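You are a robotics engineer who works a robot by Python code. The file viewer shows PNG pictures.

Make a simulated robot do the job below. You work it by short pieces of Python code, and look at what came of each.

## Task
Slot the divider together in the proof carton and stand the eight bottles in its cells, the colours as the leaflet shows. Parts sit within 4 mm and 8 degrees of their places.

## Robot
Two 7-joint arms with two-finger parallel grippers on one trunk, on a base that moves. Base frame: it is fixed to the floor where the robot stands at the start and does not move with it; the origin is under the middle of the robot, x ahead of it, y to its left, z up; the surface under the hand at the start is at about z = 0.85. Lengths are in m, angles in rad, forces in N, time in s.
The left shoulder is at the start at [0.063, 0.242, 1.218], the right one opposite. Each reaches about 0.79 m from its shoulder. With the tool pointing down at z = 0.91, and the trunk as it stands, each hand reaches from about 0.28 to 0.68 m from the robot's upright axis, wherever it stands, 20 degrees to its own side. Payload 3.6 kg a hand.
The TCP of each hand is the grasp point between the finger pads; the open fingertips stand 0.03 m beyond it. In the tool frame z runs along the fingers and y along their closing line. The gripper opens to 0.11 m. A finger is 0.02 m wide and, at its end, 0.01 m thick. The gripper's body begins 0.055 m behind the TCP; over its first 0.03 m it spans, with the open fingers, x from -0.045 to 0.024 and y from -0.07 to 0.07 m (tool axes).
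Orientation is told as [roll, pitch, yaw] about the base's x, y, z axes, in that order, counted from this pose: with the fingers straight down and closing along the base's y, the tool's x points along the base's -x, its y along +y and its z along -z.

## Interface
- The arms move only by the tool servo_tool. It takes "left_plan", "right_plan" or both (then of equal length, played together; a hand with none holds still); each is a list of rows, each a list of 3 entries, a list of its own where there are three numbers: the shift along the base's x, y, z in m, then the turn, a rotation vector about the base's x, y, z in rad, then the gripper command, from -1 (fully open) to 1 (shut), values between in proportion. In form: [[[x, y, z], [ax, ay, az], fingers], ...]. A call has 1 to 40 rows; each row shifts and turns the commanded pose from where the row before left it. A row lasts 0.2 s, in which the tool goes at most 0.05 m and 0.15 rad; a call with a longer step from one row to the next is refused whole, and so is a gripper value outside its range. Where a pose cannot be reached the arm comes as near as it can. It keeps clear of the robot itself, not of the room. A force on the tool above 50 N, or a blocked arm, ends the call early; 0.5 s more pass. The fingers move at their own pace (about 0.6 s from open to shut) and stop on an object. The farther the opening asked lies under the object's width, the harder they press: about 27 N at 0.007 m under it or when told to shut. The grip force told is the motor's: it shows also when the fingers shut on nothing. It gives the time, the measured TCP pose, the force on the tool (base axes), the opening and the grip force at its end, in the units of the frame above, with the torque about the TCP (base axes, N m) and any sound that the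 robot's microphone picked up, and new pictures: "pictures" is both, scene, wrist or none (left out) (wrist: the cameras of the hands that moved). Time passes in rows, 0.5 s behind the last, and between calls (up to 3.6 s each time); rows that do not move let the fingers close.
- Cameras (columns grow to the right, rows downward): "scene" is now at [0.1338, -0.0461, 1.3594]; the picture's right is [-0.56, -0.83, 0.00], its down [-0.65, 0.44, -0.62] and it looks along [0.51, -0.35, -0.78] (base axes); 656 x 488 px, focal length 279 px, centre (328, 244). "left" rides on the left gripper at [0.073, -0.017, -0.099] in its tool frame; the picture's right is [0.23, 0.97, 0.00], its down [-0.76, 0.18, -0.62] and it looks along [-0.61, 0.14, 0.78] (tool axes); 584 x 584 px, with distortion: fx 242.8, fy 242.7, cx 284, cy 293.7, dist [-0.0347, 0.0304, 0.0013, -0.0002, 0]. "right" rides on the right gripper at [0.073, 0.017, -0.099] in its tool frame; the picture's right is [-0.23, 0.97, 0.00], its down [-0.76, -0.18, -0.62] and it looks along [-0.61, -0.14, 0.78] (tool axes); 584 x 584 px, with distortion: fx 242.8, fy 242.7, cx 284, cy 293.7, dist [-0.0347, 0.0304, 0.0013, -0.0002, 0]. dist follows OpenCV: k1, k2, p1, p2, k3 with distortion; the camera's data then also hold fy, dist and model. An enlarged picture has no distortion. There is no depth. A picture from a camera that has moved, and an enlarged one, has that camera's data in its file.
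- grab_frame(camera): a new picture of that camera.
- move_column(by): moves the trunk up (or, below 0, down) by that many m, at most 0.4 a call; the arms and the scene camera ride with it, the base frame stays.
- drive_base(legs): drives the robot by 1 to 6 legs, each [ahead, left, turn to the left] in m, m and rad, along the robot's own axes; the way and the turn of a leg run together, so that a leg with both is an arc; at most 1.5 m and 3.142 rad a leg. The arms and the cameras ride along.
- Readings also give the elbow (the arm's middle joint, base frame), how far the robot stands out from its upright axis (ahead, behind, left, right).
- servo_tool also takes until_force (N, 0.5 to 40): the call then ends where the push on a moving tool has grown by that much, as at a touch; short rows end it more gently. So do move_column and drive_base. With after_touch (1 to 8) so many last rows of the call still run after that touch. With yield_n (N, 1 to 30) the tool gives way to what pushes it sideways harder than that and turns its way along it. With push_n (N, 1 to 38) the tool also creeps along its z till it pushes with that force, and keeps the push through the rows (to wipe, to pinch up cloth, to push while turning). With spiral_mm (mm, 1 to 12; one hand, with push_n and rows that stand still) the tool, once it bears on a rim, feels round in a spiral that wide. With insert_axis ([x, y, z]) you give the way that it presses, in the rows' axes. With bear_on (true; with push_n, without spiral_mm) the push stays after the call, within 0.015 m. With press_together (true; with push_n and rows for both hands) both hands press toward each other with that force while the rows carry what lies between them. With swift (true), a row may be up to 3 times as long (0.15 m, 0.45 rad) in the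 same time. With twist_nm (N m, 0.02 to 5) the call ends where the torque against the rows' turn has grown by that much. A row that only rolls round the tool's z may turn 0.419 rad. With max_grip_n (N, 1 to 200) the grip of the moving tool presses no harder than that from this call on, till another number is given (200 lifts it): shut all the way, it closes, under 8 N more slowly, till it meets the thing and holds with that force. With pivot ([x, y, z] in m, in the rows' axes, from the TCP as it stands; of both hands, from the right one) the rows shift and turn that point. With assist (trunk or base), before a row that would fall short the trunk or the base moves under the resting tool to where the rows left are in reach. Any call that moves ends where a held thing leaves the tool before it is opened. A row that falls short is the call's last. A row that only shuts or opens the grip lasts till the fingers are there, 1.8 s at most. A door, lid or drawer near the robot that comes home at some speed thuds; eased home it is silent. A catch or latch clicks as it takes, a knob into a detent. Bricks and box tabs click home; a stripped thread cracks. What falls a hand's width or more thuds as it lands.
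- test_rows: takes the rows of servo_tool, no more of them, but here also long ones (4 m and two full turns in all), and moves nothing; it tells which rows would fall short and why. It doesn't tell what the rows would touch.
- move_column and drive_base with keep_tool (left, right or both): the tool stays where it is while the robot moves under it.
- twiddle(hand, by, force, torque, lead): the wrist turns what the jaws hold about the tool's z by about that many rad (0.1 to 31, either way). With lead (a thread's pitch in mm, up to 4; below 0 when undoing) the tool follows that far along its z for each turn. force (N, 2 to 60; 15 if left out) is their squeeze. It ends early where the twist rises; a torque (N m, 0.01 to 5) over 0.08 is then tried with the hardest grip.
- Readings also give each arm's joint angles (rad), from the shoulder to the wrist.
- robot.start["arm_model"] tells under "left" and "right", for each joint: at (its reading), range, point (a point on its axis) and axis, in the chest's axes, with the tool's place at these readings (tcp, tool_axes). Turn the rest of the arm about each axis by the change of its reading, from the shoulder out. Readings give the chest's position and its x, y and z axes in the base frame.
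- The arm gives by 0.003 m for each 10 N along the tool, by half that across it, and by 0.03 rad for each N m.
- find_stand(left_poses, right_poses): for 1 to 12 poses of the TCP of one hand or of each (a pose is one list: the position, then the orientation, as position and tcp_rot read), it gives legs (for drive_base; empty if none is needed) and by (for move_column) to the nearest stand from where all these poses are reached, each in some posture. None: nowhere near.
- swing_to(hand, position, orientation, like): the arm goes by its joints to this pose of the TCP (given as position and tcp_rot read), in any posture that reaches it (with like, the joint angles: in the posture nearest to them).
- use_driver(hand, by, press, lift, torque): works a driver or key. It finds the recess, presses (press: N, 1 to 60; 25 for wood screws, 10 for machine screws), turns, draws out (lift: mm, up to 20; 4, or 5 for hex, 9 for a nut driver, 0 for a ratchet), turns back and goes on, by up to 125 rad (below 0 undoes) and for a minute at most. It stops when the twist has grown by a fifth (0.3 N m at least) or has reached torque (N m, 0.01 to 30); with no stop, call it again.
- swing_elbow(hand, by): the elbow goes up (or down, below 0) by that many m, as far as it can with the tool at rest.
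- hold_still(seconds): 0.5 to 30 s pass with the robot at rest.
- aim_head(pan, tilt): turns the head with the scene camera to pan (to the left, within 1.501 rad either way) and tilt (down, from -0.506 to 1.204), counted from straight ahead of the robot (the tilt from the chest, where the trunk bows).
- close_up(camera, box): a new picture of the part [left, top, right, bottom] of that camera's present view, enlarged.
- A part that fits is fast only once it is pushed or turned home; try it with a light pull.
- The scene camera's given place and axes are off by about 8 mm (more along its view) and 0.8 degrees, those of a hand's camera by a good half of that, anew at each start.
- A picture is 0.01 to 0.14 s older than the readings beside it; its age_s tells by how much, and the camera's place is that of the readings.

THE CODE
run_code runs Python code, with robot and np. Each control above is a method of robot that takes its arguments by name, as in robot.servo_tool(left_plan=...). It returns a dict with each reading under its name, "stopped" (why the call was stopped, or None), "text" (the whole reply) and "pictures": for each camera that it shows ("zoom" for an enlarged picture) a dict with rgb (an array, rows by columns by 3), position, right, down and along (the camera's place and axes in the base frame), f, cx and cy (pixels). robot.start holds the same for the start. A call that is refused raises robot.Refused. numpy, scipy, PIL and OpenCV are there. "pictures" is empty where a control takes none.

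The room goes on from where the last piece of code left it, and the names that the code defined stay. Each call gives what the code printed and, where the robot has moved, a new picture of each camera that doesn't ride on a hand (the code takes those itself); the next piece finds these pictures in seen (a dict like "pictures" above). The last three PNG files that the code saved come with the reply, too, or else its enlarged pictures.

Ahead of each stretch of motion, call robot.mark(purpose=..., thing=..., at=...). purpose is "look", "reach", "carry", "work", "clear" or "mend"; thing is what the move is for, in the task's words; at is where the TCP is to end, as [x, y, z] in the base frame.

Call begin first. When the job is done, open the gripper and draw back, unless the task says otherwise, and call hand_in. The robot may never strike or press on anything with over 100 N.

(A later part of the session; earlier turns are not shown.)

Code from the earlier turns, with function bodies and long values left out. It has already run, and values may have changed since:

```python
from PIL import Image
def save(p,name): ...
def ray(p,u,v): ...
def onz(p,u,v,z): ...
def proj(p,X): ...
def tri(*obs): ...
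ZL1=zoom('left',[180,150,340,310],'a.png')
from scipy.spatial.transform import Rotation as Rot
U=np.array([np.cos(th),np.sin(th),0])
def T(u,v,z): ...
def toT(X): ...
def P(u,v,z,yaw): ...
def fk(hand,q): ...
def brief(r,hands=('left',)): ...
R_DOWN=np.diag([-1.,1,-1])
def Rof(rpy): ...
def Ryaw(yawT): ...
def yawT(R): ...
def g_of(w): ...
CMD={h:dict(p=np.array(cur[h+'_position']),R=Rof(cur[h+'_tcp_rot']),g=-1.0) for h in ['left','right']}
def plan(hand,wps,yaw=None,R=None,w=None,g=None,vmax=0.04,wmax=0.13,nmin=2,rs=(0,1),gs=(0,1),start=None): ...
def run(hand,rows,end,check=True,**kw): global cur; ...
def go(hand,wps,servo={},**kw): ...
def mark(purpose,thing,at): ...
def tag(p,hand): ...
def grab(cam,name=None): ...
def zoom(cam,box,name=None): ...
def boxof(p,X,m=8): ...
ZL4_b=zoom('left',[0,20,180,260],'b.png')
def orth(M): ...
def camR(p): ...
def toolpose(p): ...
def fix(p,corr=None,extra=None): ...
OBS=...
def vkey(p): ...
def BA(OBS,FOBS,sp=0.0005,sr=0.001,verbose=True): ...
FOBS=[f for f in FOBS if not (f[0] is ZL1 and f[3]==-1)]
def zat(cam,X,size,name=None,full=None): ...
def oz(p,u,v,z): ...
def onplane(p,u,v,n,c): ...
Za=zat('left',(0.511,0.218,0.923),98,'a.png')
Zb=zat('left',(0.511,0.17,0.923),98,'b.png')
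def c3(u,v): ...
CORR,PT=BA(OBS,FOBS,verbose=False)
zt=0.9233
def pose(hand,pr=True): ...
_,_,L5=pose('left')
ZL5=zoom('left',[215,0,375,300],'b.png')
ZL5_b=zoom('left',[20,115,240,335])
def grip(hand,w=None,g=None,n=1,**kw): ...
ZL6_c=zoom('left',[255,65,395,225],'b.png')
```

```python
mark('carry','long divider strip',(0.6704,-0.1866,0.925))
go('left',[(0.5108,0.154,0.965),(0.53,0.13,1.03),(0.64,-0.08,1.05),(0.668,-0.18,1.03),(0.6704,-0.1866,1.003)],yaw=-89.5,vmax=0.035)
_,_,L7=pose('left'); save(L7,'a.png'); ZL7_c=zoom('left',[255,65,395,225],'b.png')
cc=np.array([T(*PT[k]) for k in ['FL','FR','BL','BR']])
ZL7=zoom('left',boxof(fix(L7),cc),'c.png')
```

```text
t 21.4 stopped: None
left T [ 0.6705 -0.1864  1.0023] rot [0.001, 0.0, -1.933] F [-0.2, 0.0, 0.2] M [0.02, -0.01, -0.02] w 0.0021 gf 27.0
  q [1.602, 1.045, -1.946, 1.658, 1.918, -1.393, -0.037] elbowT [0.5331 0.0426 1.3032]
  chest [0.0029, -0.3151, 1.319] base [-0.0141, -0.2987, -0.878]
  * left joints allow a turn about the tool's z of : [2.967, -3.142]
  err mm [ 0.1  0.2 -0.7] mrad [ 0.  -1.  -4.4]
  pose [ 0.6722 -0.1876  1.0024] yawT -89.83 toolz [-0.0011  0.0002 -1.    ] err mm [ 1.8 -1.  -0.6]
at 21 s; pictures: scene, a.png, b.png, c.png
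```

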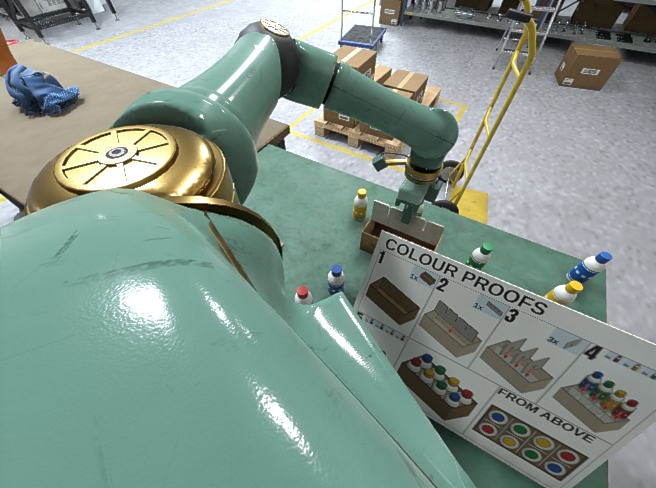

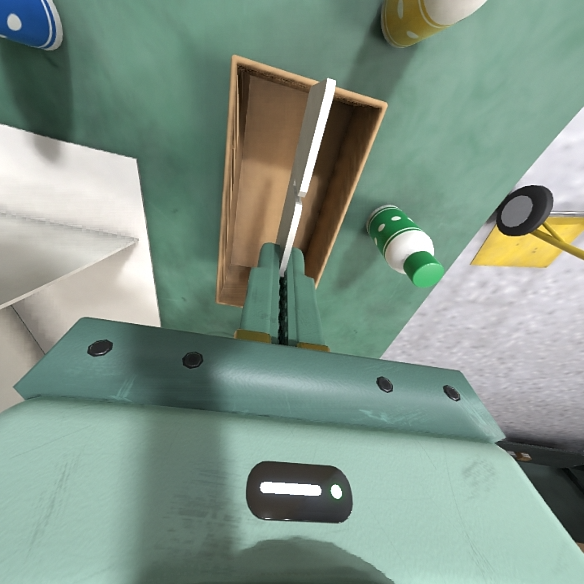

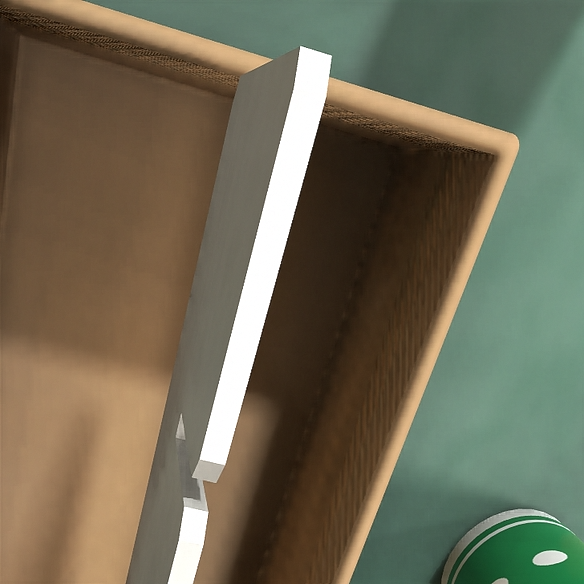

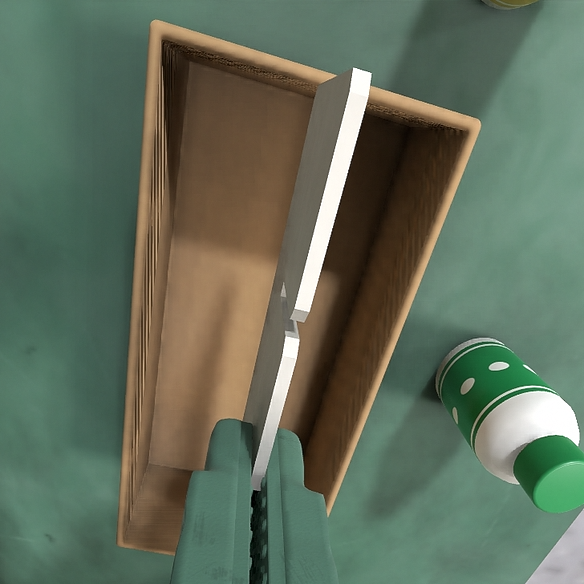

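```python
ZL7_d=zoom('left',[220,40,330,150],'a.png'); ZS7=zoom('scene',[350,180,460,262],'b.png')
zr=0.9205
for n,p,u,v in [('FL',ZL7,157,29),('BL',ZL7,474,124),('FR',ZL7,121,543),('Bmid',ZL7,333,497),('BLin',ZL7_c,499,154),('BLout',ZL7_c,520,138),('Lin',ZL7_c,236,84),('Lout',ZL7_c,250,53)]: print(n,oz(p,u,v,zr))
dz=1.0024-0.929
for n,u,v,z in [('endA',301,46,.9185),('endB',333,55,.9185),('bot',241,76,.859),('s1a',211,462,.9218),('s1b',195,510,.9218)]: print(n,oz(ZL7_c,u,v,z+dz),oz(ZL6_c,u,v,z))
print(oz(ZL7,258,475,.9218+dz))
```

```text
FL [ 0.6283 -0.1008  0.9205]
BL [ 0.716  -0.1001  0.9205]
FR [ 0.6292 -0.2771  0.9205]
Bmid [ 0.7173 -0.2302  0.9205]
BLin [ 0.7153 -0.1017  0.9205]
BLout [ 0.7177 -0.0991  0.9205]
Lin [ 0.671  -0.103   0.9205]
Lout [ 0.672  -0.099   0.9205]
endA [ 0.6706 -0.1026  0.9919] [0.5087 0.2392 0.9185]
endB [ 0.6738 -0.1025  0.9919] [0.5118 0.2393 0.9185]
bot [ 0.6705 -0.1026  0.9324] [0.5086 0.2392 0.859 ]
s1a [ 0.6721 -0.1392  0.9952] [0.5101 0.2025 0.9218]
s1b [ 0.6717 -0.1449  0.9952] [0.5098 0.1968 0.9218]
[ 0.6723 -0.1789  0.9952]
at 21 s; pictures: a.png, b.png
```

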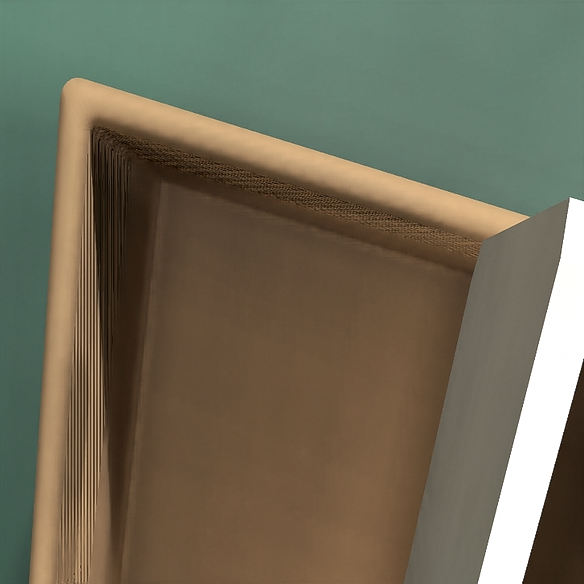

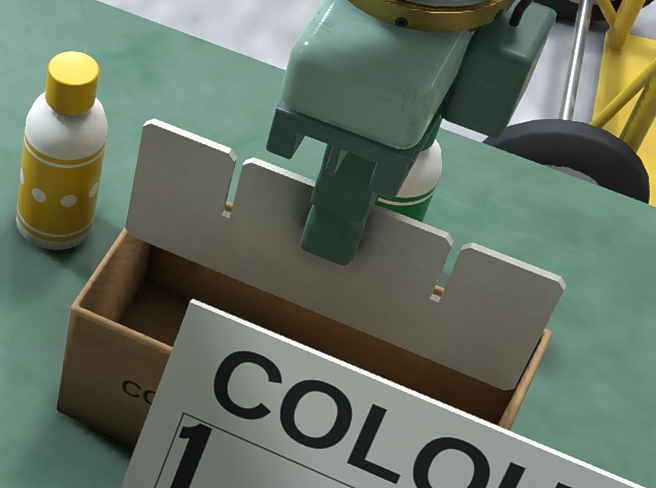

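```python
def steps(hand,ds,dyaw=0,g=None):
    c=CMD[hand]; g=c['g'] if g is None else g
    rows=[[[float(x) for x in T(*d)],[0,0,float(np.radians(dyaw)) if i==0 else 0],g] for i,d in enumerate(ds)]
    return rows,dict(p=c['p']+T(*np.sum(ds,0)),R=Rot.from_euler('z',np.radians(dyaw))*c['R'],g=g)
ds=[(0.0006,-0.0009,-0.003),(0,0,-0.004),(0,0,-0.004)]+[(0,0,-0.005)]*11+[(0,0,-0.004),(0,0,-0.002)]+[(0,0,-0.001)]*9
rows,end=steps('left',ds,dyaw=0.3); END=end
r=run('left',rows,end,until_force=3); print(r['text'])
_,_,L8=pose('left'); save(L8,'a.png'); ZL8_c=zoom('left',[255,65,395,225],'b.png'); ZL8=zoom('left',[190,40,450,340],'c.png')
```

```text
t 27.1 stopped: stopped in row 25 (left hand): the force on the tool changed by as much as was asked; the commanded pose now lies on the row's line, as far along as the tool got
left T [ 0.6714 -0.1871  0.9256] rot [0.0, 0.0, -1.927] F [-0.1, 0.9, 0.7] M [0.0, 0.04, -0.03] w 0.0021 gf 27.0
  q [1.417, 0.96, -1.937, 1.513, 1.799, -1.21, -0.11] elbowT [0.5369 0.0223 1.267 ]
  chest [0.0027, -0.315, 1.319] base [-0.0141, -0.2987, -0.878]
  * left joints allow a turn about the tool's z of : [2.793, -3.142]
  * stopped in row 25 (left hand) : the force on the tool changed by as much as was asked; the commanded pose now lies on the row's line, as far along as the tool got
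  err mm [0.4 0.4 3.6] mrad [ 0.   0.  -3.6]
t: 27.1
left_position: [0.5598, -0.4153, 0.9256]
left_tcp_rot: [0.0, 0.0, -1.927]
left_force: [-0.1, 0.9, 0.7]
left_ft_torque: [0.0, 0.04, -0.03]
left_width: 0.0021
left_finger_force: 27.0
left_joint angles: [1.417, 0.96, -1.937, 1.513, 1.799, -1.21, -0.11]
left_elbow: [0.5092, -0.1716, 1.267]
right_position: [-0.176, -0.8463, 1.3011]
right_tcp_rot: [0.0, 0.0, -0.877]
right_force: [-0.8, 0.8, -0.1]
right_ft_torque: [-0.02, -0.01, 0.01]
right_width: 0.11
right_finger_force: 0.0
right_joint angles: [0.241, 2.349, -0.255, 1.888, 2.791, -1.62, 0.539]
right_elbow: [-0.3531, -0.6185, 1.5328]
left joints allow a turn about the tool's z of: [2.793, -3.142]
trunk travel left (down, up): [-0.433, 0.33]
robot x, y, heading: [-0.0141, -0.2987, -0.878]
stands out: [0.513, 0.326, 0.553, 0.546]
chest position: [0.0027, -0.315, 1.319]
chest axes: [[0.6381, -0.768, -0.0552], [0.7692, 0.639, 0.0001], [0.0352, -0.0425, 0.9985]]
head pan, tilt: [1.051, 0.92]
stopped in row 25 (left hand): the force on the tool changed by as much as was asked; the commanded pose now lies on the row's line, as far along as the tool got
  pose [ 0.6708 -0.1864  0.924 ] yawT -89.43 toolz [-0.001   0.0001 -1.    ] err mm [-0.6  0.7 -1.6]
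at 27 s; pictures: scene, a.png, b.png, c.png
```

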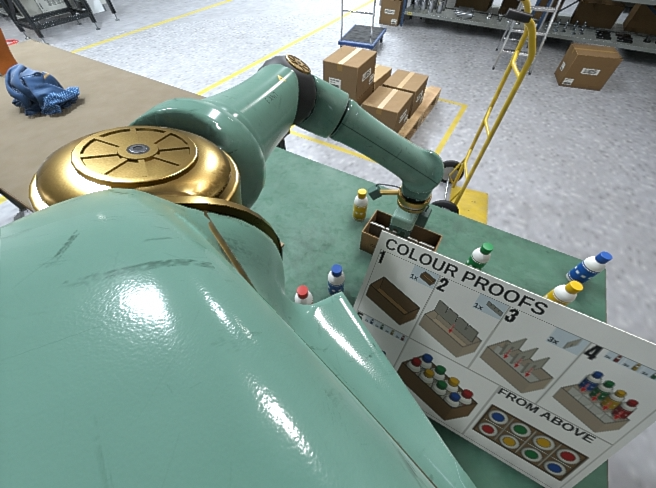

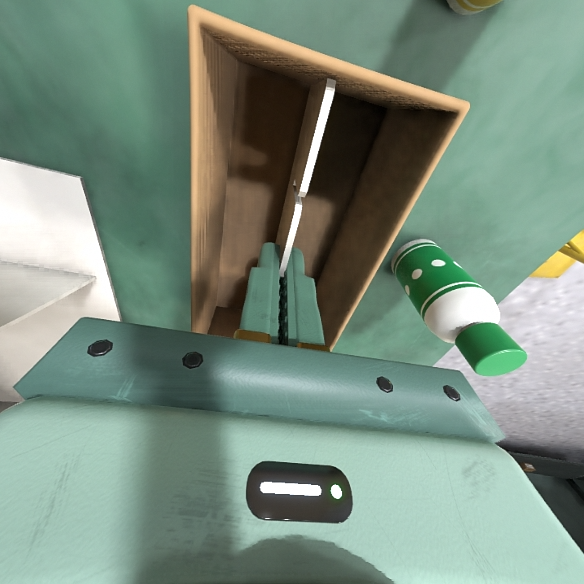

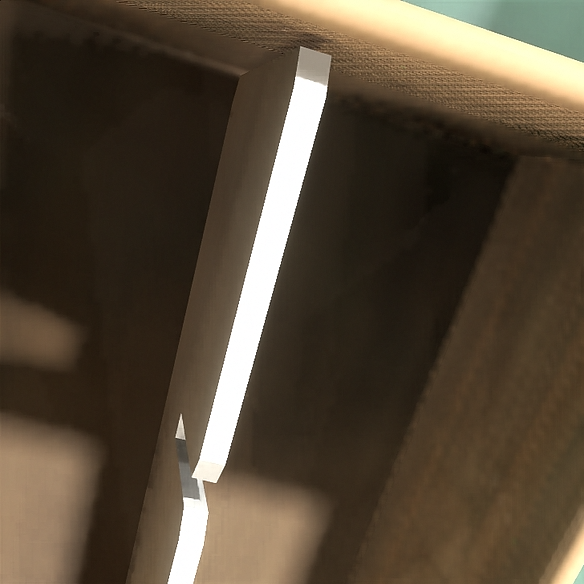

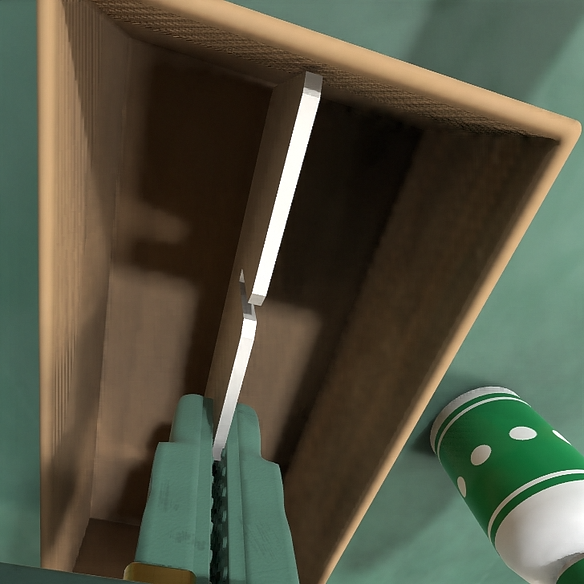

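```python
for n,p,u,v in [('FL',L8,195,13),('BL',L8,464,106),('F',ZL8,47,500),('B',ZL8,333,555)]: print(n,oz(p,u,v,zr))
dz=0.924-0.929
print(oz(ZL8_c,316,51,.9185+dz),oz(ZL8,221,447,.9218+dz))
CMD['left']['p']=np.r_[END['p'][:2],0.9245]
mark('clear','long divider strip',(0.671,-0.1875,0.975))
grip('left',w=0.014,n=2)
_,_,L9=pose('left'); save(L9,'a.png'); ZL9_c=zoom('left',[255,65,395,225],'b.png')
```

```text
FL [ 0.6275 -0.0987  0.9205]
BL [ 0.7144 -0.0985  0.9205]
F [ 0.6275 -0.2039  0.9205]
B [ 0.7142 -0.2063  0.9205]
[ 0.6701 -0.1014  0.9135] [ 0.6716 -0.1778  0.9168]
t 27.9 stopped: None
left T [ 0.6713 -0.1865  0.9246] rot [-0.001, 0.0, -1.927] F [-0.1, 0.1, -0.3] M [-0.04, 0.01, -0.01] w 0.014 gf 0.1
  q [1.415, 0.962, -1.939, 1.515, 1.798, -1.208, -0.11] elbowT [0.5369 0.0223 1.267 ]
  chest [0.0029, -0.3151, 1.319] base [-0.0141, -0.2987, -0.878]
  * left_mean force : [-0.21, 0.41, 0.18]
  * right_mean force : [-0.17, 0.11, -0.03]
  * left joints allow a turn about the tool's z of : [2.793, -3.142]
  err mm [0.3 1.  0.1] mrad [-0.   1.  -3.6]
  pose [ 0.6704 -0.1861  0.9247] yawT -89.26 toolz [-0.0007 -0.0012 -1.    ] err mm [-0.6  1.4  0.2]
at 28 s; pictures: scene, a.png, b.png
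```

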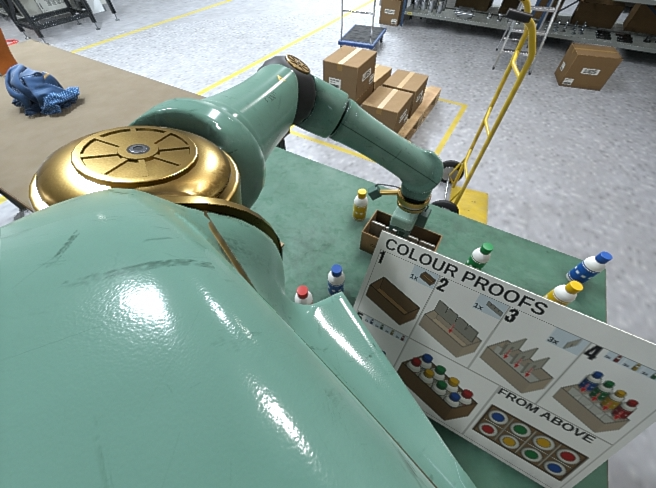

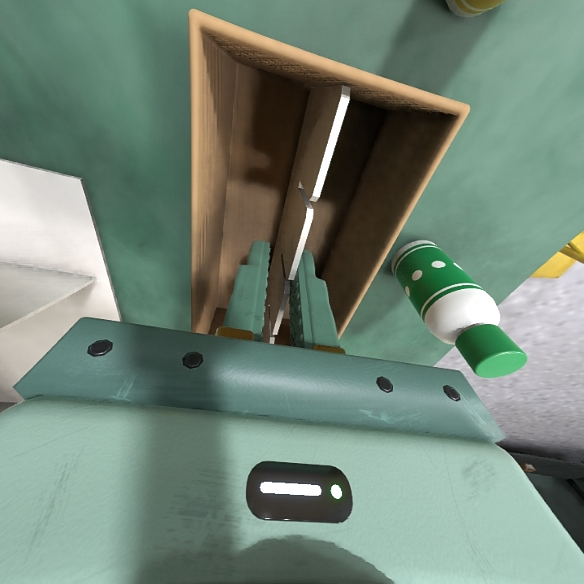

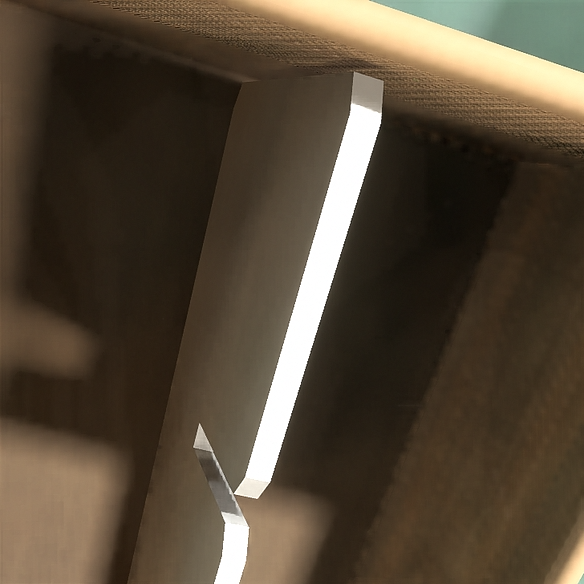

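```python
def tooly(p,u,v,zt):
    Rt,t=toolpose(p); o,d=ray(fix(p),u,v); o=Rt.T@(o-t); d=Rt.T@d; return o+d*(zt-o[2])/d[2]
print(tooly(ZL8_c,316,51,.0105),tooly(ZL9_c,368,76,.0105),tooly(ZL8_c,241,76,.07),tooly(ZL9_c,242,82,.07))
mark('mend','long divider strip',(0.671,-0.1875,0.9245))
e=dict(CMD['left']); e['g']=g_of(0.007)
run('left',[[[0,0,0],[0,0,0],g_of(w)] for w in (0.0105,0.007,0.007)],e,check=False)
_,_,L10=pose('left'); save(L10,'a.png'); ZL10_c=zoom('left',[255,65,395,225],'b.png'); ZL10_f=zoom('left',[230,235,340,345],'c.png')
```

```text
[0.085  0.0001 0.0105] [0.0844 0.0055 0.0105] [ 0.085  -0.0014  0.07  ] [ 0.0844 -0.001   0.07  ]
t 29.2 stopped: None
left T [ 0.6704 -0.187   0.9246] rot [-0.001, 0.002, -1.927] F [0.3, -0.3, -0.4] M [-0.02, 0.02, -0.01] w 0.0065 gf 0.1
  q [1.415, 0.958, -1.937, 1.513, 1.799, -1.21, -0.108] elbowT [0.5369 0.0223 1.267 ]
  chest [0.0029, -0.3151, 1.319] base [-0.0141, -0.2987, -0.878]
  * left_mean force : [0.13, 0.02, 0.04]
  * right_mean force : [-0.07, -0.13, 0.11]
  * left joints allow a turn about the tool's z of : [2.793, -3.142]
  err mm [-0.6  0.5  0.1] mrad [ 2.   1.  -3.6]
  pose [ 0.67   -0.1865  0.9243] yawT -89.23 toolz [-0.0011  0.0019 -1.    ] err mm [-1.   1.  -0.2]
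at 29 s; pictures: scene, a.png, b.png, c.png
```

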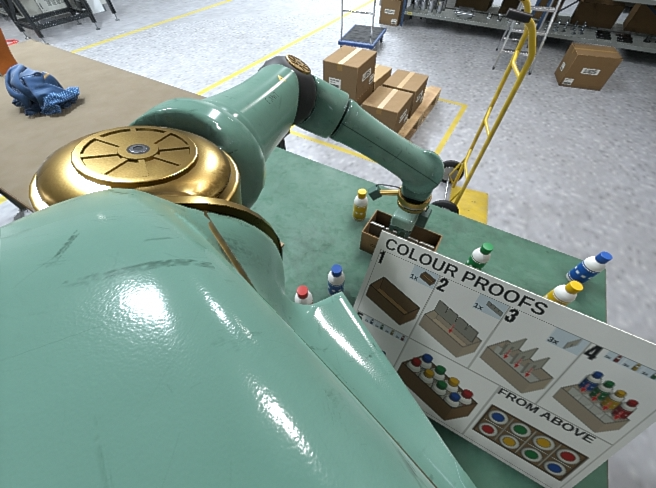

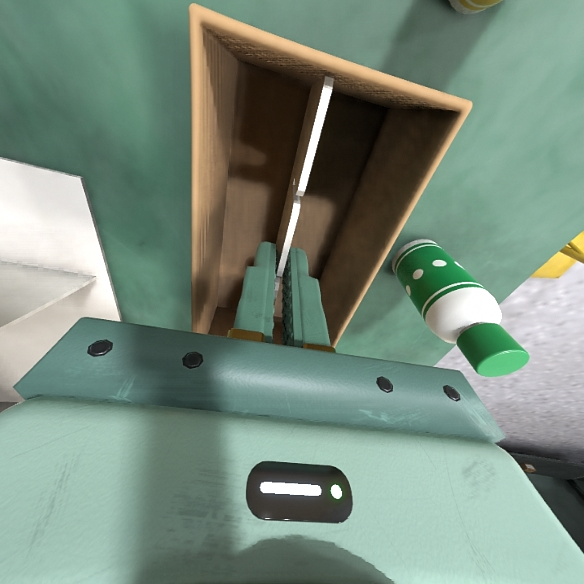

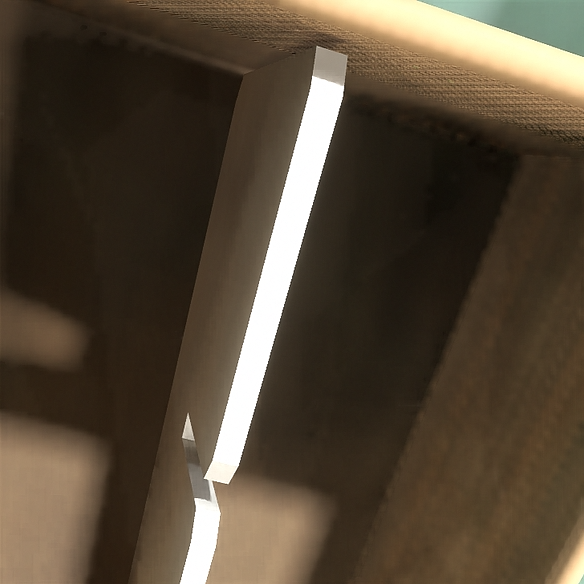

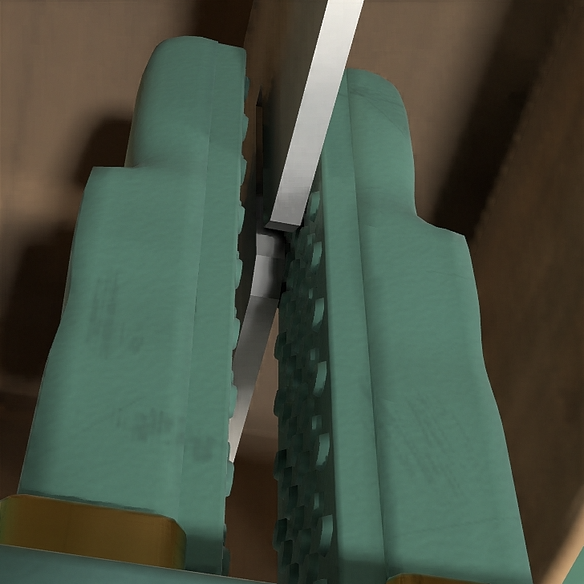

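```python
print(L10['age_s'],ZL10_c['age_s'])
zs=[zoom('left',[255,65,395,225]) for i in range(3)]
print([z['age_s'] for z in zs]); print(robot.grab_frame(camera='left')['text'])
Image.fromarray(np.hstack([z['rgb'][:,150:400] for z in [ZL8_c,ZL10_c]+zs[:2]])).save('a.png')
ZL10_f=zoom('left',[230,235,340,345],'b.png')
_,_,L11=pose('left'); save(L11,'c.png')
```

```text
0.022 0.022
[0.022, 0.022, 0.022]
taken
  pose [ 0.67   -0.1865  0.9243] yawT -89.23 toolz [-0.0012  0.0019 -1.    ] err mm [-1.   1.  -0.2]
at 29 s; pictures: a.png, b.png, c.png
```

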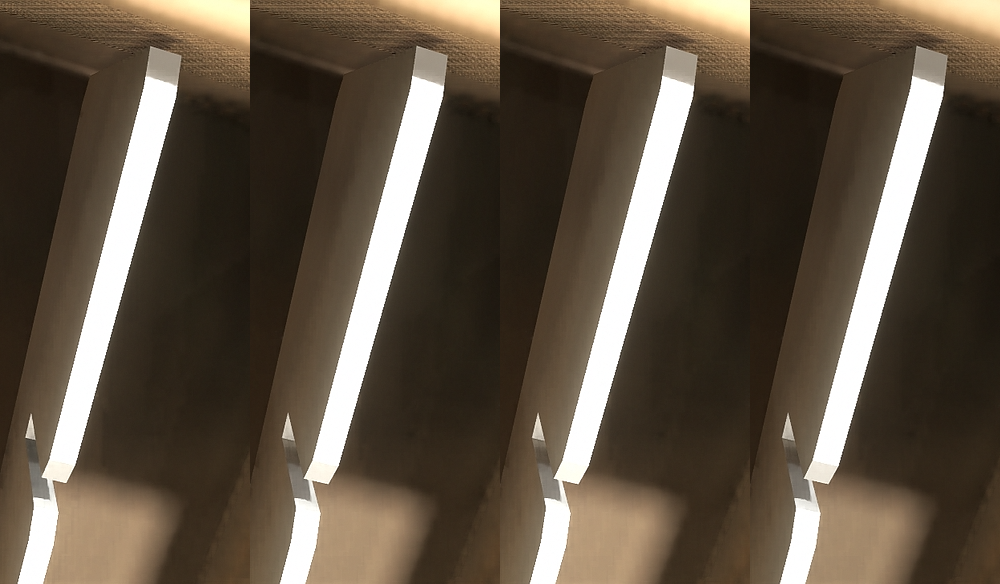

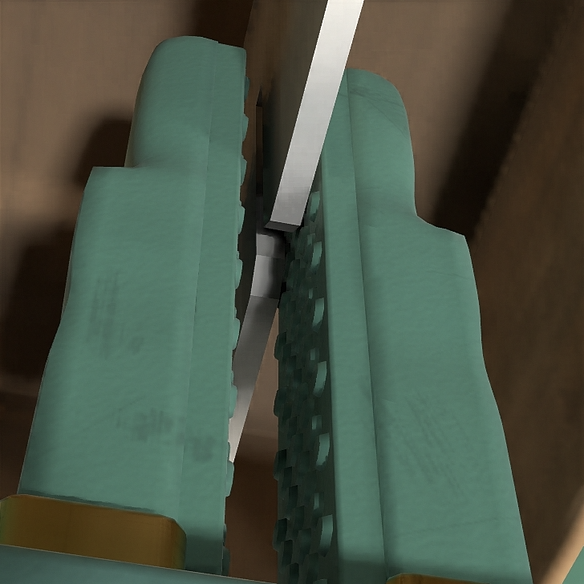

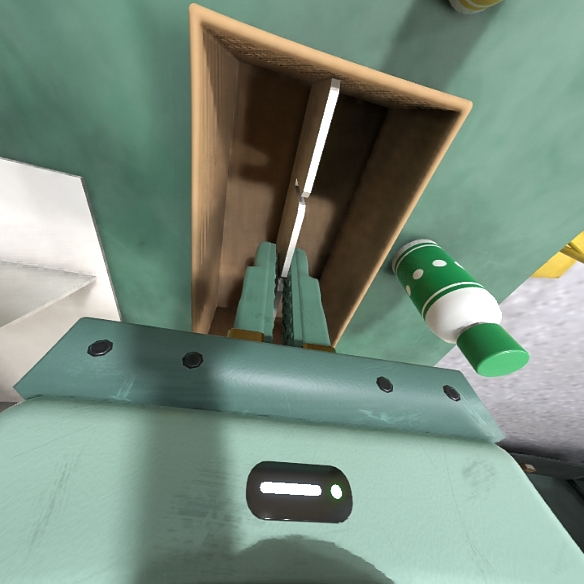

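```python
cur=robot.hold_still(seconds=1.0); brief(cur)
z1=zoom('left',[255,65,395,225]); z2=zoom('left',[255,65,395,225]); z3=zoom('left',[255,65,395,225])
Image.fromarray(np.hstack([z['rgb'][:,150:400] for z in [ZL8_c,z1,z2,z3]])).save('a.png')
def band(z,row,c0=150,c1=450,thr=215):
    g=z['rgb'][row,c0:c1].min(1).astype(float); w=np.clip((g-120)/100,0,1); return c0+(w*np.arange(len(g))).sum()/w.sum()
for z in [ZL6_c,ZL8_c,ZL9_c,ZL10_c,z1,z2,z3]: print(z['age_s'],[tooly(z,band(z,r),r,0.0073)[:2]*1000 for r in (150,420)])
zoom('left',[230,235,340,345],'b.png');
```

```text
t 30.4 stopped: None
left T [ 0.6705 -0.1869  0.9246] rot [-0.001, 0.0, -1.927] F [0.1, 1.0, 0.4] M [0.03, 0.0, -0.01] w 0.0065 gf 0.0
  q [1.415, 0.958, -1.937, 1.513, 1.799, -1.21, -0.108] elbowT [0.5369 0.0223 1.267 ]
  chest [0.0029, -0.3151, 1.319] base [-0.0141, -0.2987, -0.878]
  * left_mean force : [-0.01, 0.02, 0.01]
  * right_mean force : [0.07, 0.01, 0.28]
0.02 [array([77.602 ,  0.2101]), array([53.0704,  0.4242])]
0.028 [array([77.5652,  0.0487]), array([52.9074, -0.2959])]
0.028 [array([78.8726,  5.7951]), array([54.2989,  5.8511])]
0.022 [array([77.9194,  1.6053]), array([53.2228,  1.0974])]
0.015 [array([77.623 ,  0.3027]), array([52.9464, -0.1236])]
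0.015 [array([77.623 ,  0.3027]), array([52.958 , -0.0725])]
0.015 [array([77.623 ,  0.3027]), array([52.9526, -0.0961])]
at 30 s; pictures: scene, a.png, b.png
```

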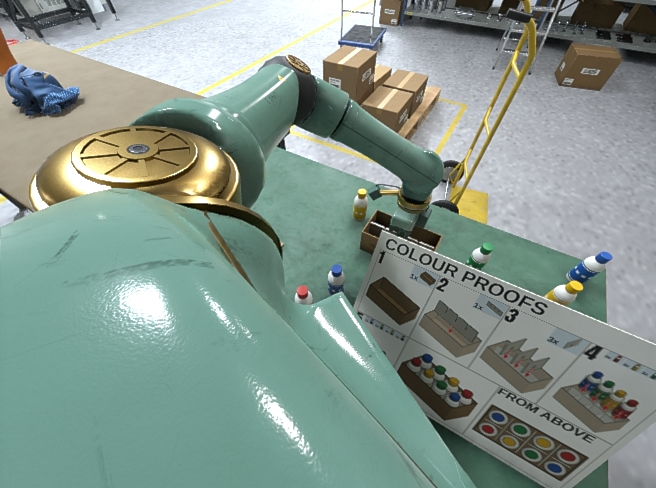

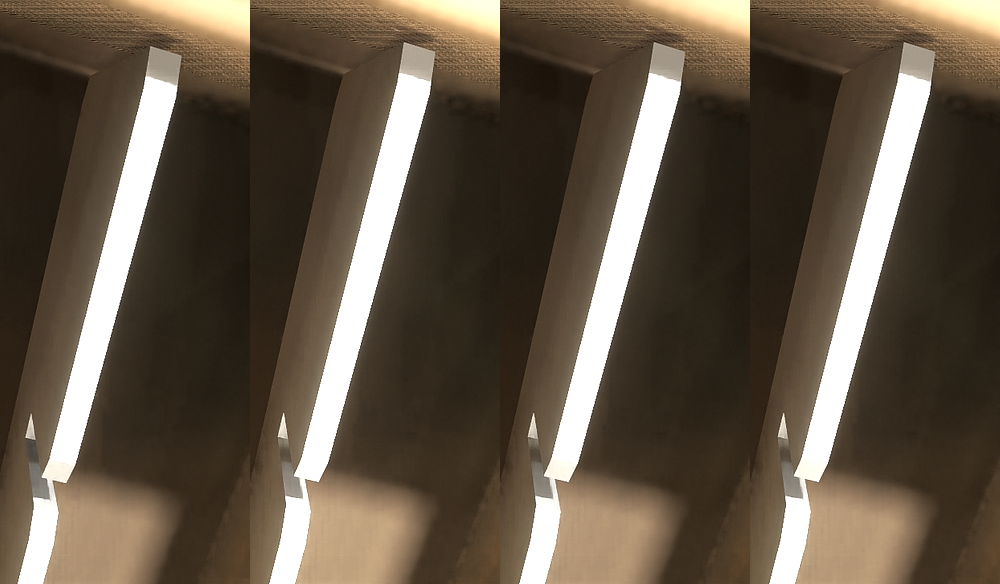

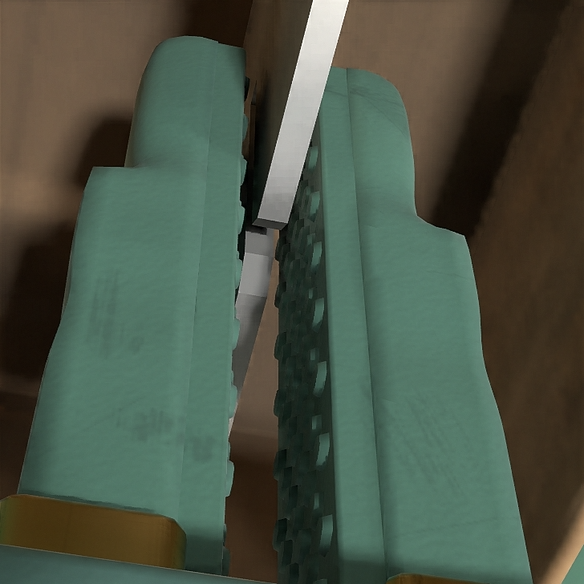

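```python
mark('clear','long divider strip',(0.671,-0.1875,0.975))
grip('left',w=0.018,n=2)
z1=zoom('left',[255,65,395,225],'a.png'); L12=grab('left','b.png'); z2=zoom('left',[255,65,395,225])
for z in [z1,z2]: print(z['age_s'],[tooly(z,band(z,r),r,0.0073)[:2]*1000 for r in (150,420)])
```

```text
t 31.2 stopped: None
left T [ 0.6706 -0.1863  0.9248] rot [-0.001, 0.002, -1.927] F [0.3, -0.2, -0.7] M [0.0, 0.0, 0.01] w 0.0185 gf 0.1
  q [1.417, 0.96, -1.937, 1.515, 1.799, -1.211, -0.108] elbowT [0.5369 0.0223 1.267 ]
  chest [0.003, -0.3151, 1.319] base [-0.0141, -0.2987, -0.878]
  * left_mean force : [0.08, 0.18, 0.14]
  * right_mean force : [-0.31, -0.17, 0.27]
  * left joints allow a turn about the tool's z of : [2.793, -3.142]
  err mm [-0.4  1.2  0.3] mrad [ 2.   1.  -3.6]
0.032 [array([77.5813,  0.1192]), array([52.9536, -0.0916])]
0.032 [array([77.5807,  0.1165]), array([52.9507, -0.1045])]
at 31 s; pictures: scene, a.png, b.png
```

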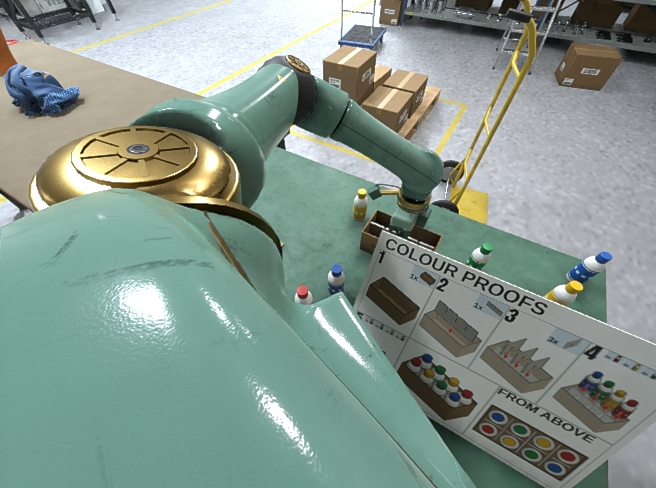

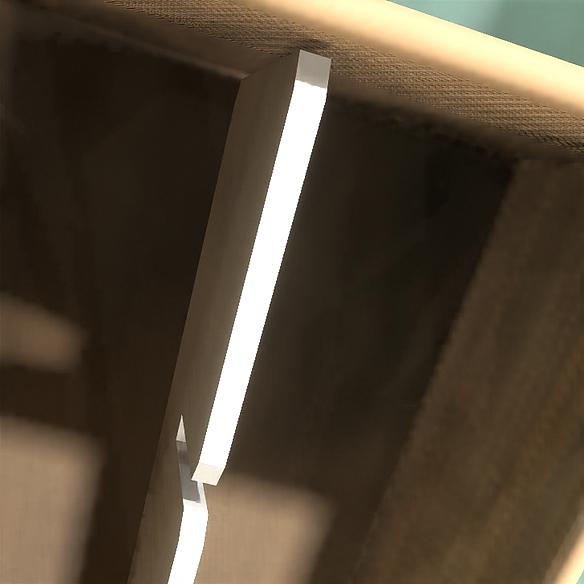

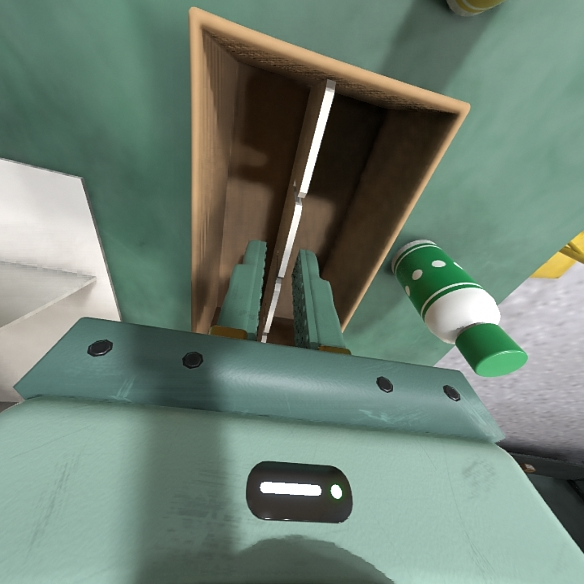

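```python
def here(hand): return toT(CMD[hand]['p'])
u0,v0,_=here('left')
go('left',[(u0,v0,0.985)],vmax=0.02,w=0.024)
_,_,L13=pose('left'); ZL13=zoom('left',[200,30,420,335],'a.png')
mark('reach','first cross strip',(0.4613,0.133,0.928))
go('left',[(0.655,-0.16,1.015),(0.56,0.0,1.03),(0.468,0.125,1.0),(0.4613,0.133,0.965),(0.4613,0.133,0.928)],yaw=-89.5,vmax=0.035)
_,_,L14=pose('left'); save(L14,'b.png'); ZL14=zoom('left',[235,130,365,340],'c.png')
```

```text
t 33.0 stopped: None
left T [ 0.6713 -0.1884  0.9855] rot [0.001, -0.001, -1.928] F [0.3, 0.1, 0.7] M [-0.01, -0.01, 0.02] w 0.0244 gf 0.0
  q [1.539, 1.028, -1.913, 1.632, 1.883, -1.368, -0.035] elbowT [0.5312 0.0383 1.2911]
  chest [0.0029, -0.3151, 1.319] base [-0.0141, -0.2987, -0.878]
  * left joints allow a turn about the tool's z of : [2.967, -3.142]
  err mm [ 0.3 -0.9  0.5] mrad [-1.  -1.  -4.6]
  pose [ 0.6707 -0.188   0.9848] yawT -89.32 toolz [-0.0004 -0.0006 -1.    ] err mm [-0.3 -0.5 -0.2]
t 36.8 stopped: None
left T [0.46  0.132 0.927] rot [0.0, 0.001, -1.923] F [-0.7, -0.2, 0.4] M [-0.02, -0.02, -0.01] w 0.0244 gf 0.2
  q [1.799, 2.236, -2.351, 2.021, 1.496, -1.244, -0.763] elbowT [0.2306 0.2155 1.2685]
  chest [0.0028, -0.3149, 1.3192] base [-0.0141, -0.2987, -0.878]
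  * left joints allow a turn about the tool's z of : [2.269, -3.665]
  err mm [-1.3 -1.  -1. ] mrad [1.  0.  5.6]
  pose [0.4589 0.1335 0.9261] yawT -89.34 toolz [-0.0008  0.0002 -1.    ] err mm [-2.4  0.5 -1.9]
at 37 s; pictures: scene, a.png, b.png, c.png
```

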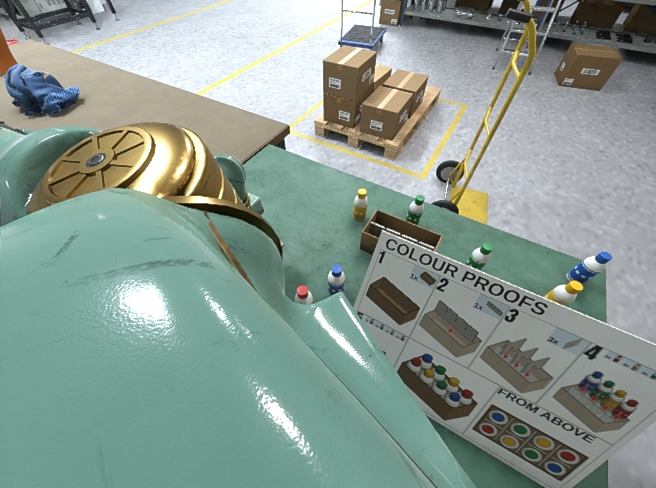

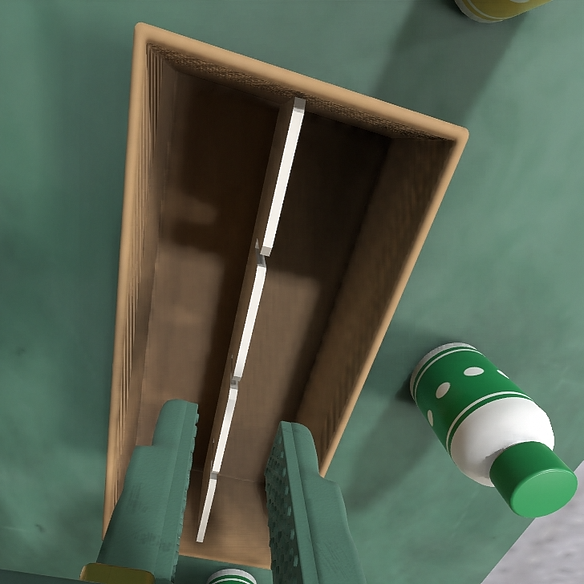

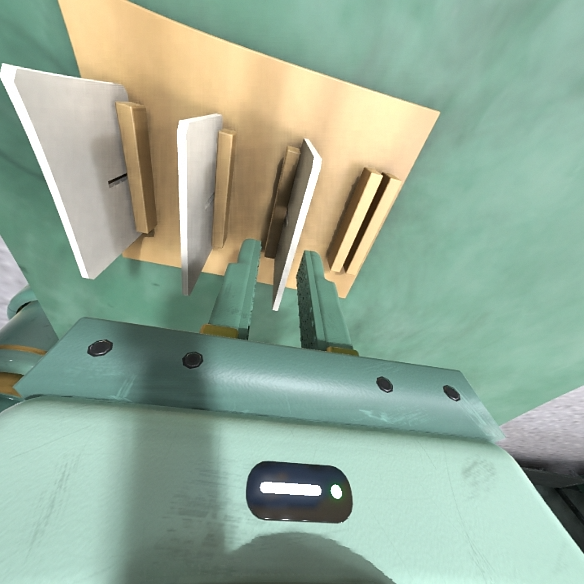

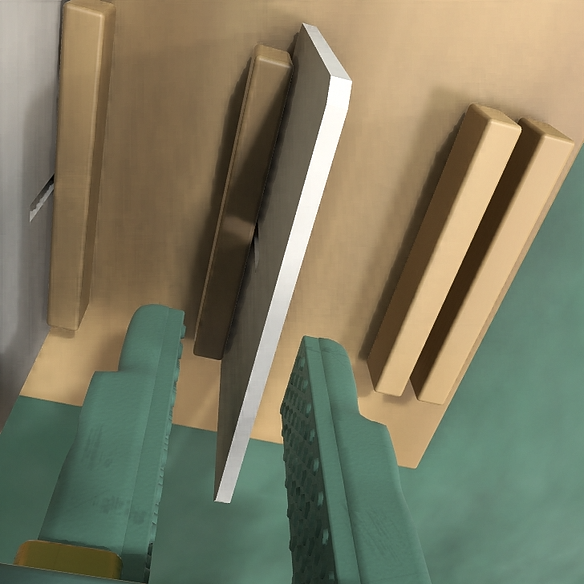

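```python
def toolx(p,u,v,y):
    Rt,t=toolpose(p); o,d=ray(fix(p),u,v); o=Rt.T@(o-t); d=Rt.T@d; return o+d*(y-o[1])/d[1]
for zt_ in (0.004,0.006): print(tooly(ZL14,342,78,zt_+.003),tooly(ZL14,222,501,zt_),tooly(ZL14,309,25,zt_+.063))
for n,u,v,z in [('FL',142,30,zr),('BL',461,135,zr),('Rwall',225,555,zr),('F',112,450,zr),('B',328,460,zr),('Lend',300,98,.914),('s1a',267,247,.917),('s2a',237,377,.917),('s3a',216,472,.917),('Rend',200,541,.917)]: print(n,oz(ZL13,u,v,z))
```

```text
[0.062  0.0023 0.007 ] [-0.0173  0.0014  0.004 ] [0.062  0.0023 0.067 ]
[0.0617 0.0026 0.009 ] [-0.0192  0.0017  0.006 ] [0.0618 0.0025 0.069 ]
FL [ 0.6271 -0.0989  0.9205]
BL [ 0.7145 -0.0988  0.9205]
Rwall [ 0.6857 -0.2726  0.9205]
F [ 0.6276 -0.2239  0.9205]
B [ 0.7159 -0.208   0.9205]
Lend [ 0.6696 -0.1014  0.914 ]
s1a [ 0.6702 -0.1381  0.917 ]
s2a [ 0.6708 -0.1827  0.917 ]
s3a [ 0.6718 -0.2272  0.917 ]
Rend [ 0.6724 -0.2694  0.917 ]
at 37 s; pictures: none, as the robot has not moved
```

```python
def close_on(hand,d,dyaw=0,wmid=0.014,g=1.0,**kw):
    rows,end=steps(hand,[d,(0,0,0),(0,0,0)],dyaw=dyaw,g=g); rows[0][2]=g_of(wmid); rows[1][2]=g_of(wmid)
    return run(hand,rows,end,**kw)
close_on('left',(0.0017,0,0.001),dyaw=-0.3)
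_,_,L15=pose('left'); ZL15=zoom('left',[235,130,365,340],'a.png')
mf=np.array(cur.get('left_mean force',cur['left_force']))
if np.linalg.norm(mf)<3 and cur['left_width']>0.0012:
    mark('carry','first cross strip',(0.692,-0.1865,0.923))
    u0,v0,_=here('left')
    go('left',[(u0,v0,0.965),(0.485,0.11,1.03),(0.63,-0.10,1.05),(0.688,-0.182,1.03),(0.692,-0.1865,1.0)],yaw=0.6,rs=(0.17,0.9),vmax=0.035)
    _,_,L16=pose('left'); save(L16,'b.png'); ZL16=zoom('left',[235,130,345,260],'c.png')
```

```text
t 37.6 stopped: None
left T [0.4625 0.1335 0.929 ] rot [0.002, -0.001, -1.933] F [0.5, -0.1, 0.8] M [0.03, 0.0, -0.03] w 0.0021 gf 26.6
  q [1.796, 2.231, -2.342, 2.018, 1.504, -1.248, -0.773] elbowT [0.2272 0.2142 1.2697]
  chest [0.0026, -0.3148, 1.3192] base [-0.0141, -0.2987, -0.878]
  * left_mean force : [-0.15, 0.33, 0.24]
  * right_mean force : [-0.12, -0.06, -0.32]
  * left joints allow a turn about the tool's z of : [2.269, -3.665]
  err mm [-0.5  0.5  0. ] mrad [-1.  -2.   0.8]
  pose [0.4616 0.134  0.9281] yawT -89.79 toolz [ 0.0006  0.0008 -1.    ] err mm [-1.4  1.  -0.9]
t 41.9 stopped: None
left T [ 0.6938 -0.1867  1.0013] rot [-0.002, 0.0, -0.359] F [0.4, 0.1, 0.6] M [0.01, -0.04, 0.01] w 0.0021 gf 26.5
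  q [1.492, 1.023, -1.785, 1.552, 1.93, -1.471, 1.491] elbowT [0.5358 0.0353 1.286 ]
  chest [0.0029, -0.3154, 1.3186] base [-0.0141, -0.2987, -0.878]
  * left joints allow a turn about the tool's z of : [4.538, -1.571]
  err mm [ 1.8 -0.2  1.3] mrad [-2. -0. -3.]
  pose [ 0.6918 -0.1876  1.0021] yawT 0.37 toolz [-0.0005 -0.0007 -1.    ] err mm [-0.2 -1.1  2.1]
at 42 s; pictures: scene, a.png, b.png, c.png
```

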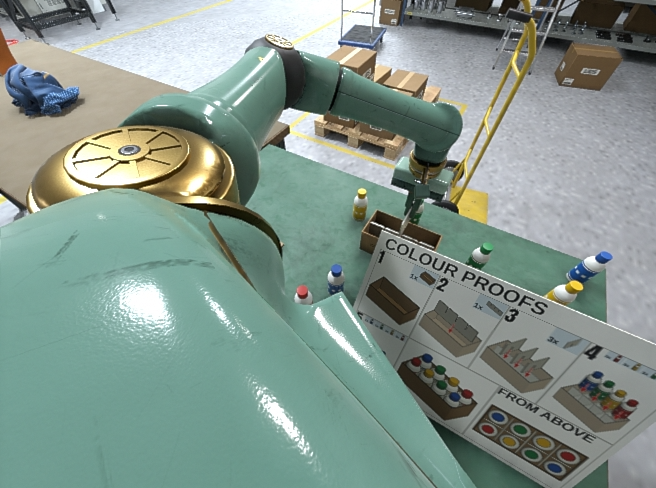

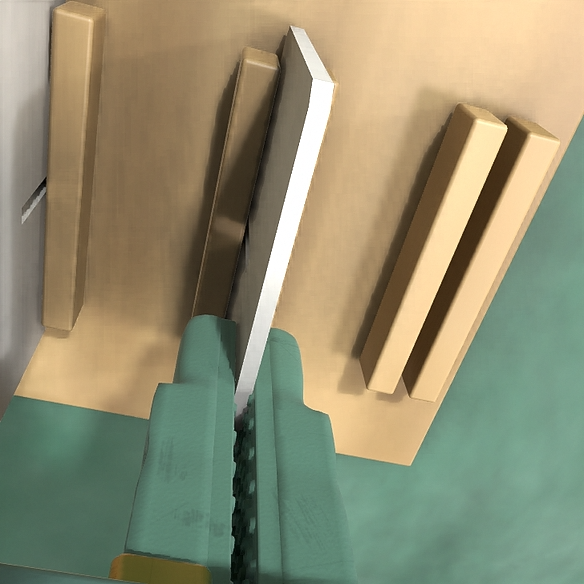

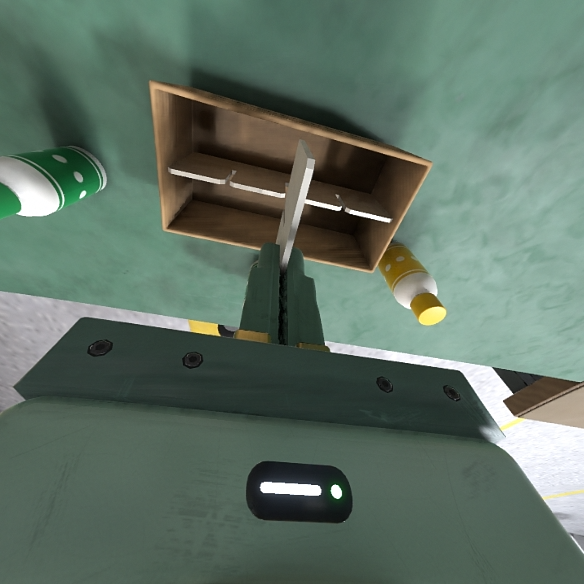

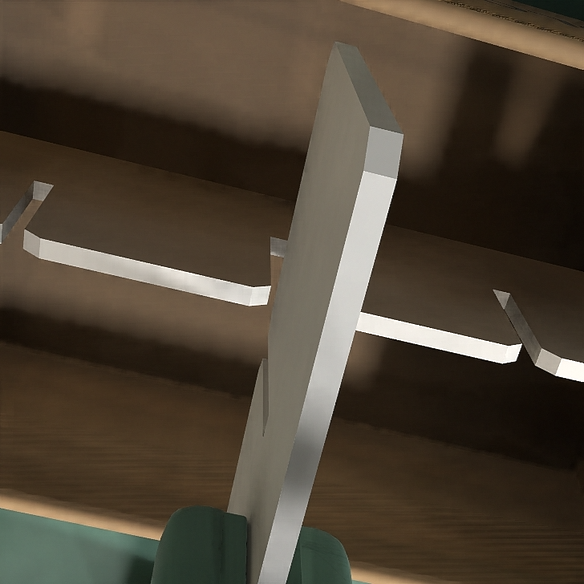

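```python
print('cross'); 
for n,u,v,z in [('endA',370,127,.0095),('endB',404,134,.0095),('topA',364,170,.0065),('topB',397,178,.0065),('botA',335,42,.0695),('botB',356,46,.0695),('slotfar_top',263,436,.0395),('slotfar_bot',263,358,.0695),('tA',266,570,.0065),('tB',293,574,.0065)]: print(n,tooly(ZL16,u,v,z)*1000)
for zt_ in (0.083,0.085):
    print('long',zt_)
    for n,u,v,z in [('s3a',43,240,0),('s3a2',40,259,0),('s2b',252,287,0),('s2b2',250,305,0),('s2bl',270,286,.003),('s1b',505,345,0),('s1b2',502,363,0),('s1a',558,358,0),('s1a2',555,376,0),('fl3',34,181,.033),('fl3b',53,185,.033),('fl2',272,237,.033),('fl1',493,290,.033),('fl1b',511,294,.033)]: print(n,tooly(ZL16,u,v,zt_+z)*1000)
for n,u,v in [('FR',152,83),('FL',430,162),('BL',372,270),('BR',165,229)]: print(n,tooly(L16,u,v,0.0805)*1000)
```

```text
cross
endA [60.605 -1.339  9.5  ]
endB [60.7461  1.7738  9.5   ]
topA [57.688  -1.2885  6.5   ]
topB [57.7189  1.7457  6.5   ]
botA [60.6767 -1.1169 69.5   ]
botB [60.8603  1.7174 69.5   ]
slotfar_top [17.8022 -1.286  39.5   ]
slotfar_bot [17.7112 -1.1593 69.5   ]
tA [16.4013 -0.7415  6.5   ]
tB [16.5648  2.3282  6.5   ]
long 0.083
s3a [ 23.6235 -38.158   83.    ]
s3a2 [ 20.6592 -38.3534  83.    ]
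s2b [23.9299 -4.3538 83.    ]
s2b2 [21.0793 -4.0639 83.    ]
s2bl [23.8834 -1.3125 86.    ]
s1b [24.1495 39.1886 83.    ]
s1b2 [21.1633 39.7827 83.    ]
s1a [24.0622 48.7537 83.    ]
s1a2 [21.0513 49.4543 83.    ]
fl3 [ 23.8311 -44.9327 116.    ]
fl3b [ 23.9301 -41.5105 116.    ]
fl2 [ 24.1029  -0.7168 116.    ]
fl1 [ 24.1956  42.9848 116.    ]
fl1b [ 24.2592  46.6417 116.    ]
long 0.085
s3a [ 23.0484 -38.4142  85.    ]
s3a2 [ 20.0514 -38.6117  85.    ]
s2b [23.3582 -4.2374 85.    ]
s2b2 [20.4761 -3.9444 85.    ]
s2bl [23.3205 -1.1651 88.    ]
s1b [23.5802 39.7848 85.    ]
s1b2 [20.561  40.3854 85.    ]
s1a [23.4919 49.4552 85.    ]
s1a2 [20.4478 50.1636 85.    ]
fl3 [ 23.3464 -45.2127 118.    ]
fl3b [ 23.4463 -41.7586 118.    ]
fl2 [ 23.6207  -0.5844 118.    ]
fl1 [ 23.7143  43.5246 118.    ]
fl1b [ 23.7785  47.2156 118.    ]
FR [ 66.7103 -87.3424  80.5   ]
FL [66.6017 87.7095 80.5   ]
BL [-21.2764  87.7692  80.5   ]
BR [-21.2985 -87.3989  80.5   ]
at 42 s; pictures: none, as the robot has not moved
```

```python
rows,end=steps('left',[(-0.0015,0.0001,-0.002),(-0.0012,0.0001,-0.003),(0,0,-0.003),(0,0,-0.002)])
run('left',rows,end,until_force=3)
_,_,L17=pose('left'); save(L17,'a.png'); ZL17=zoom('left',[235,130,345,260],'b.png'); ZL17w=zoom('left',[205,130,375,260],'c.png')
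```

```text
t 43.1 stopped: None
left T [ 0.6907 -0.1856  0.9896] rot [-0.002, 0.0, -0.36] F [-0.6, 0.1, 0.2] M [-0.02, -0.01, -0.06] w 0.0021 gf 26.6
  q [1.466, 1.021, -1.785, 1.548, 1.906, -1.442, 1.482] elbowT [0.5325 0.0368 1.2808]
  chest [0.0031, -0.3151, 1.3186] base [-0.0141, -0.2987, -0.878]
  * left joints allow a turn about the tool's z of : [4.538, -1.571]
  err mm [ 1.4  0.7 -0.4] mrad [-2. -0. -4.]
  pose [ 0.6902 -0.185   0.99  ] yawT 0.46 toolz [-0.0003 -0.0001 -1.    ] err mm [ 0.9  1.3 -0. ]
at 43 s; pictures: scene, a.png, b.png, c.png
```

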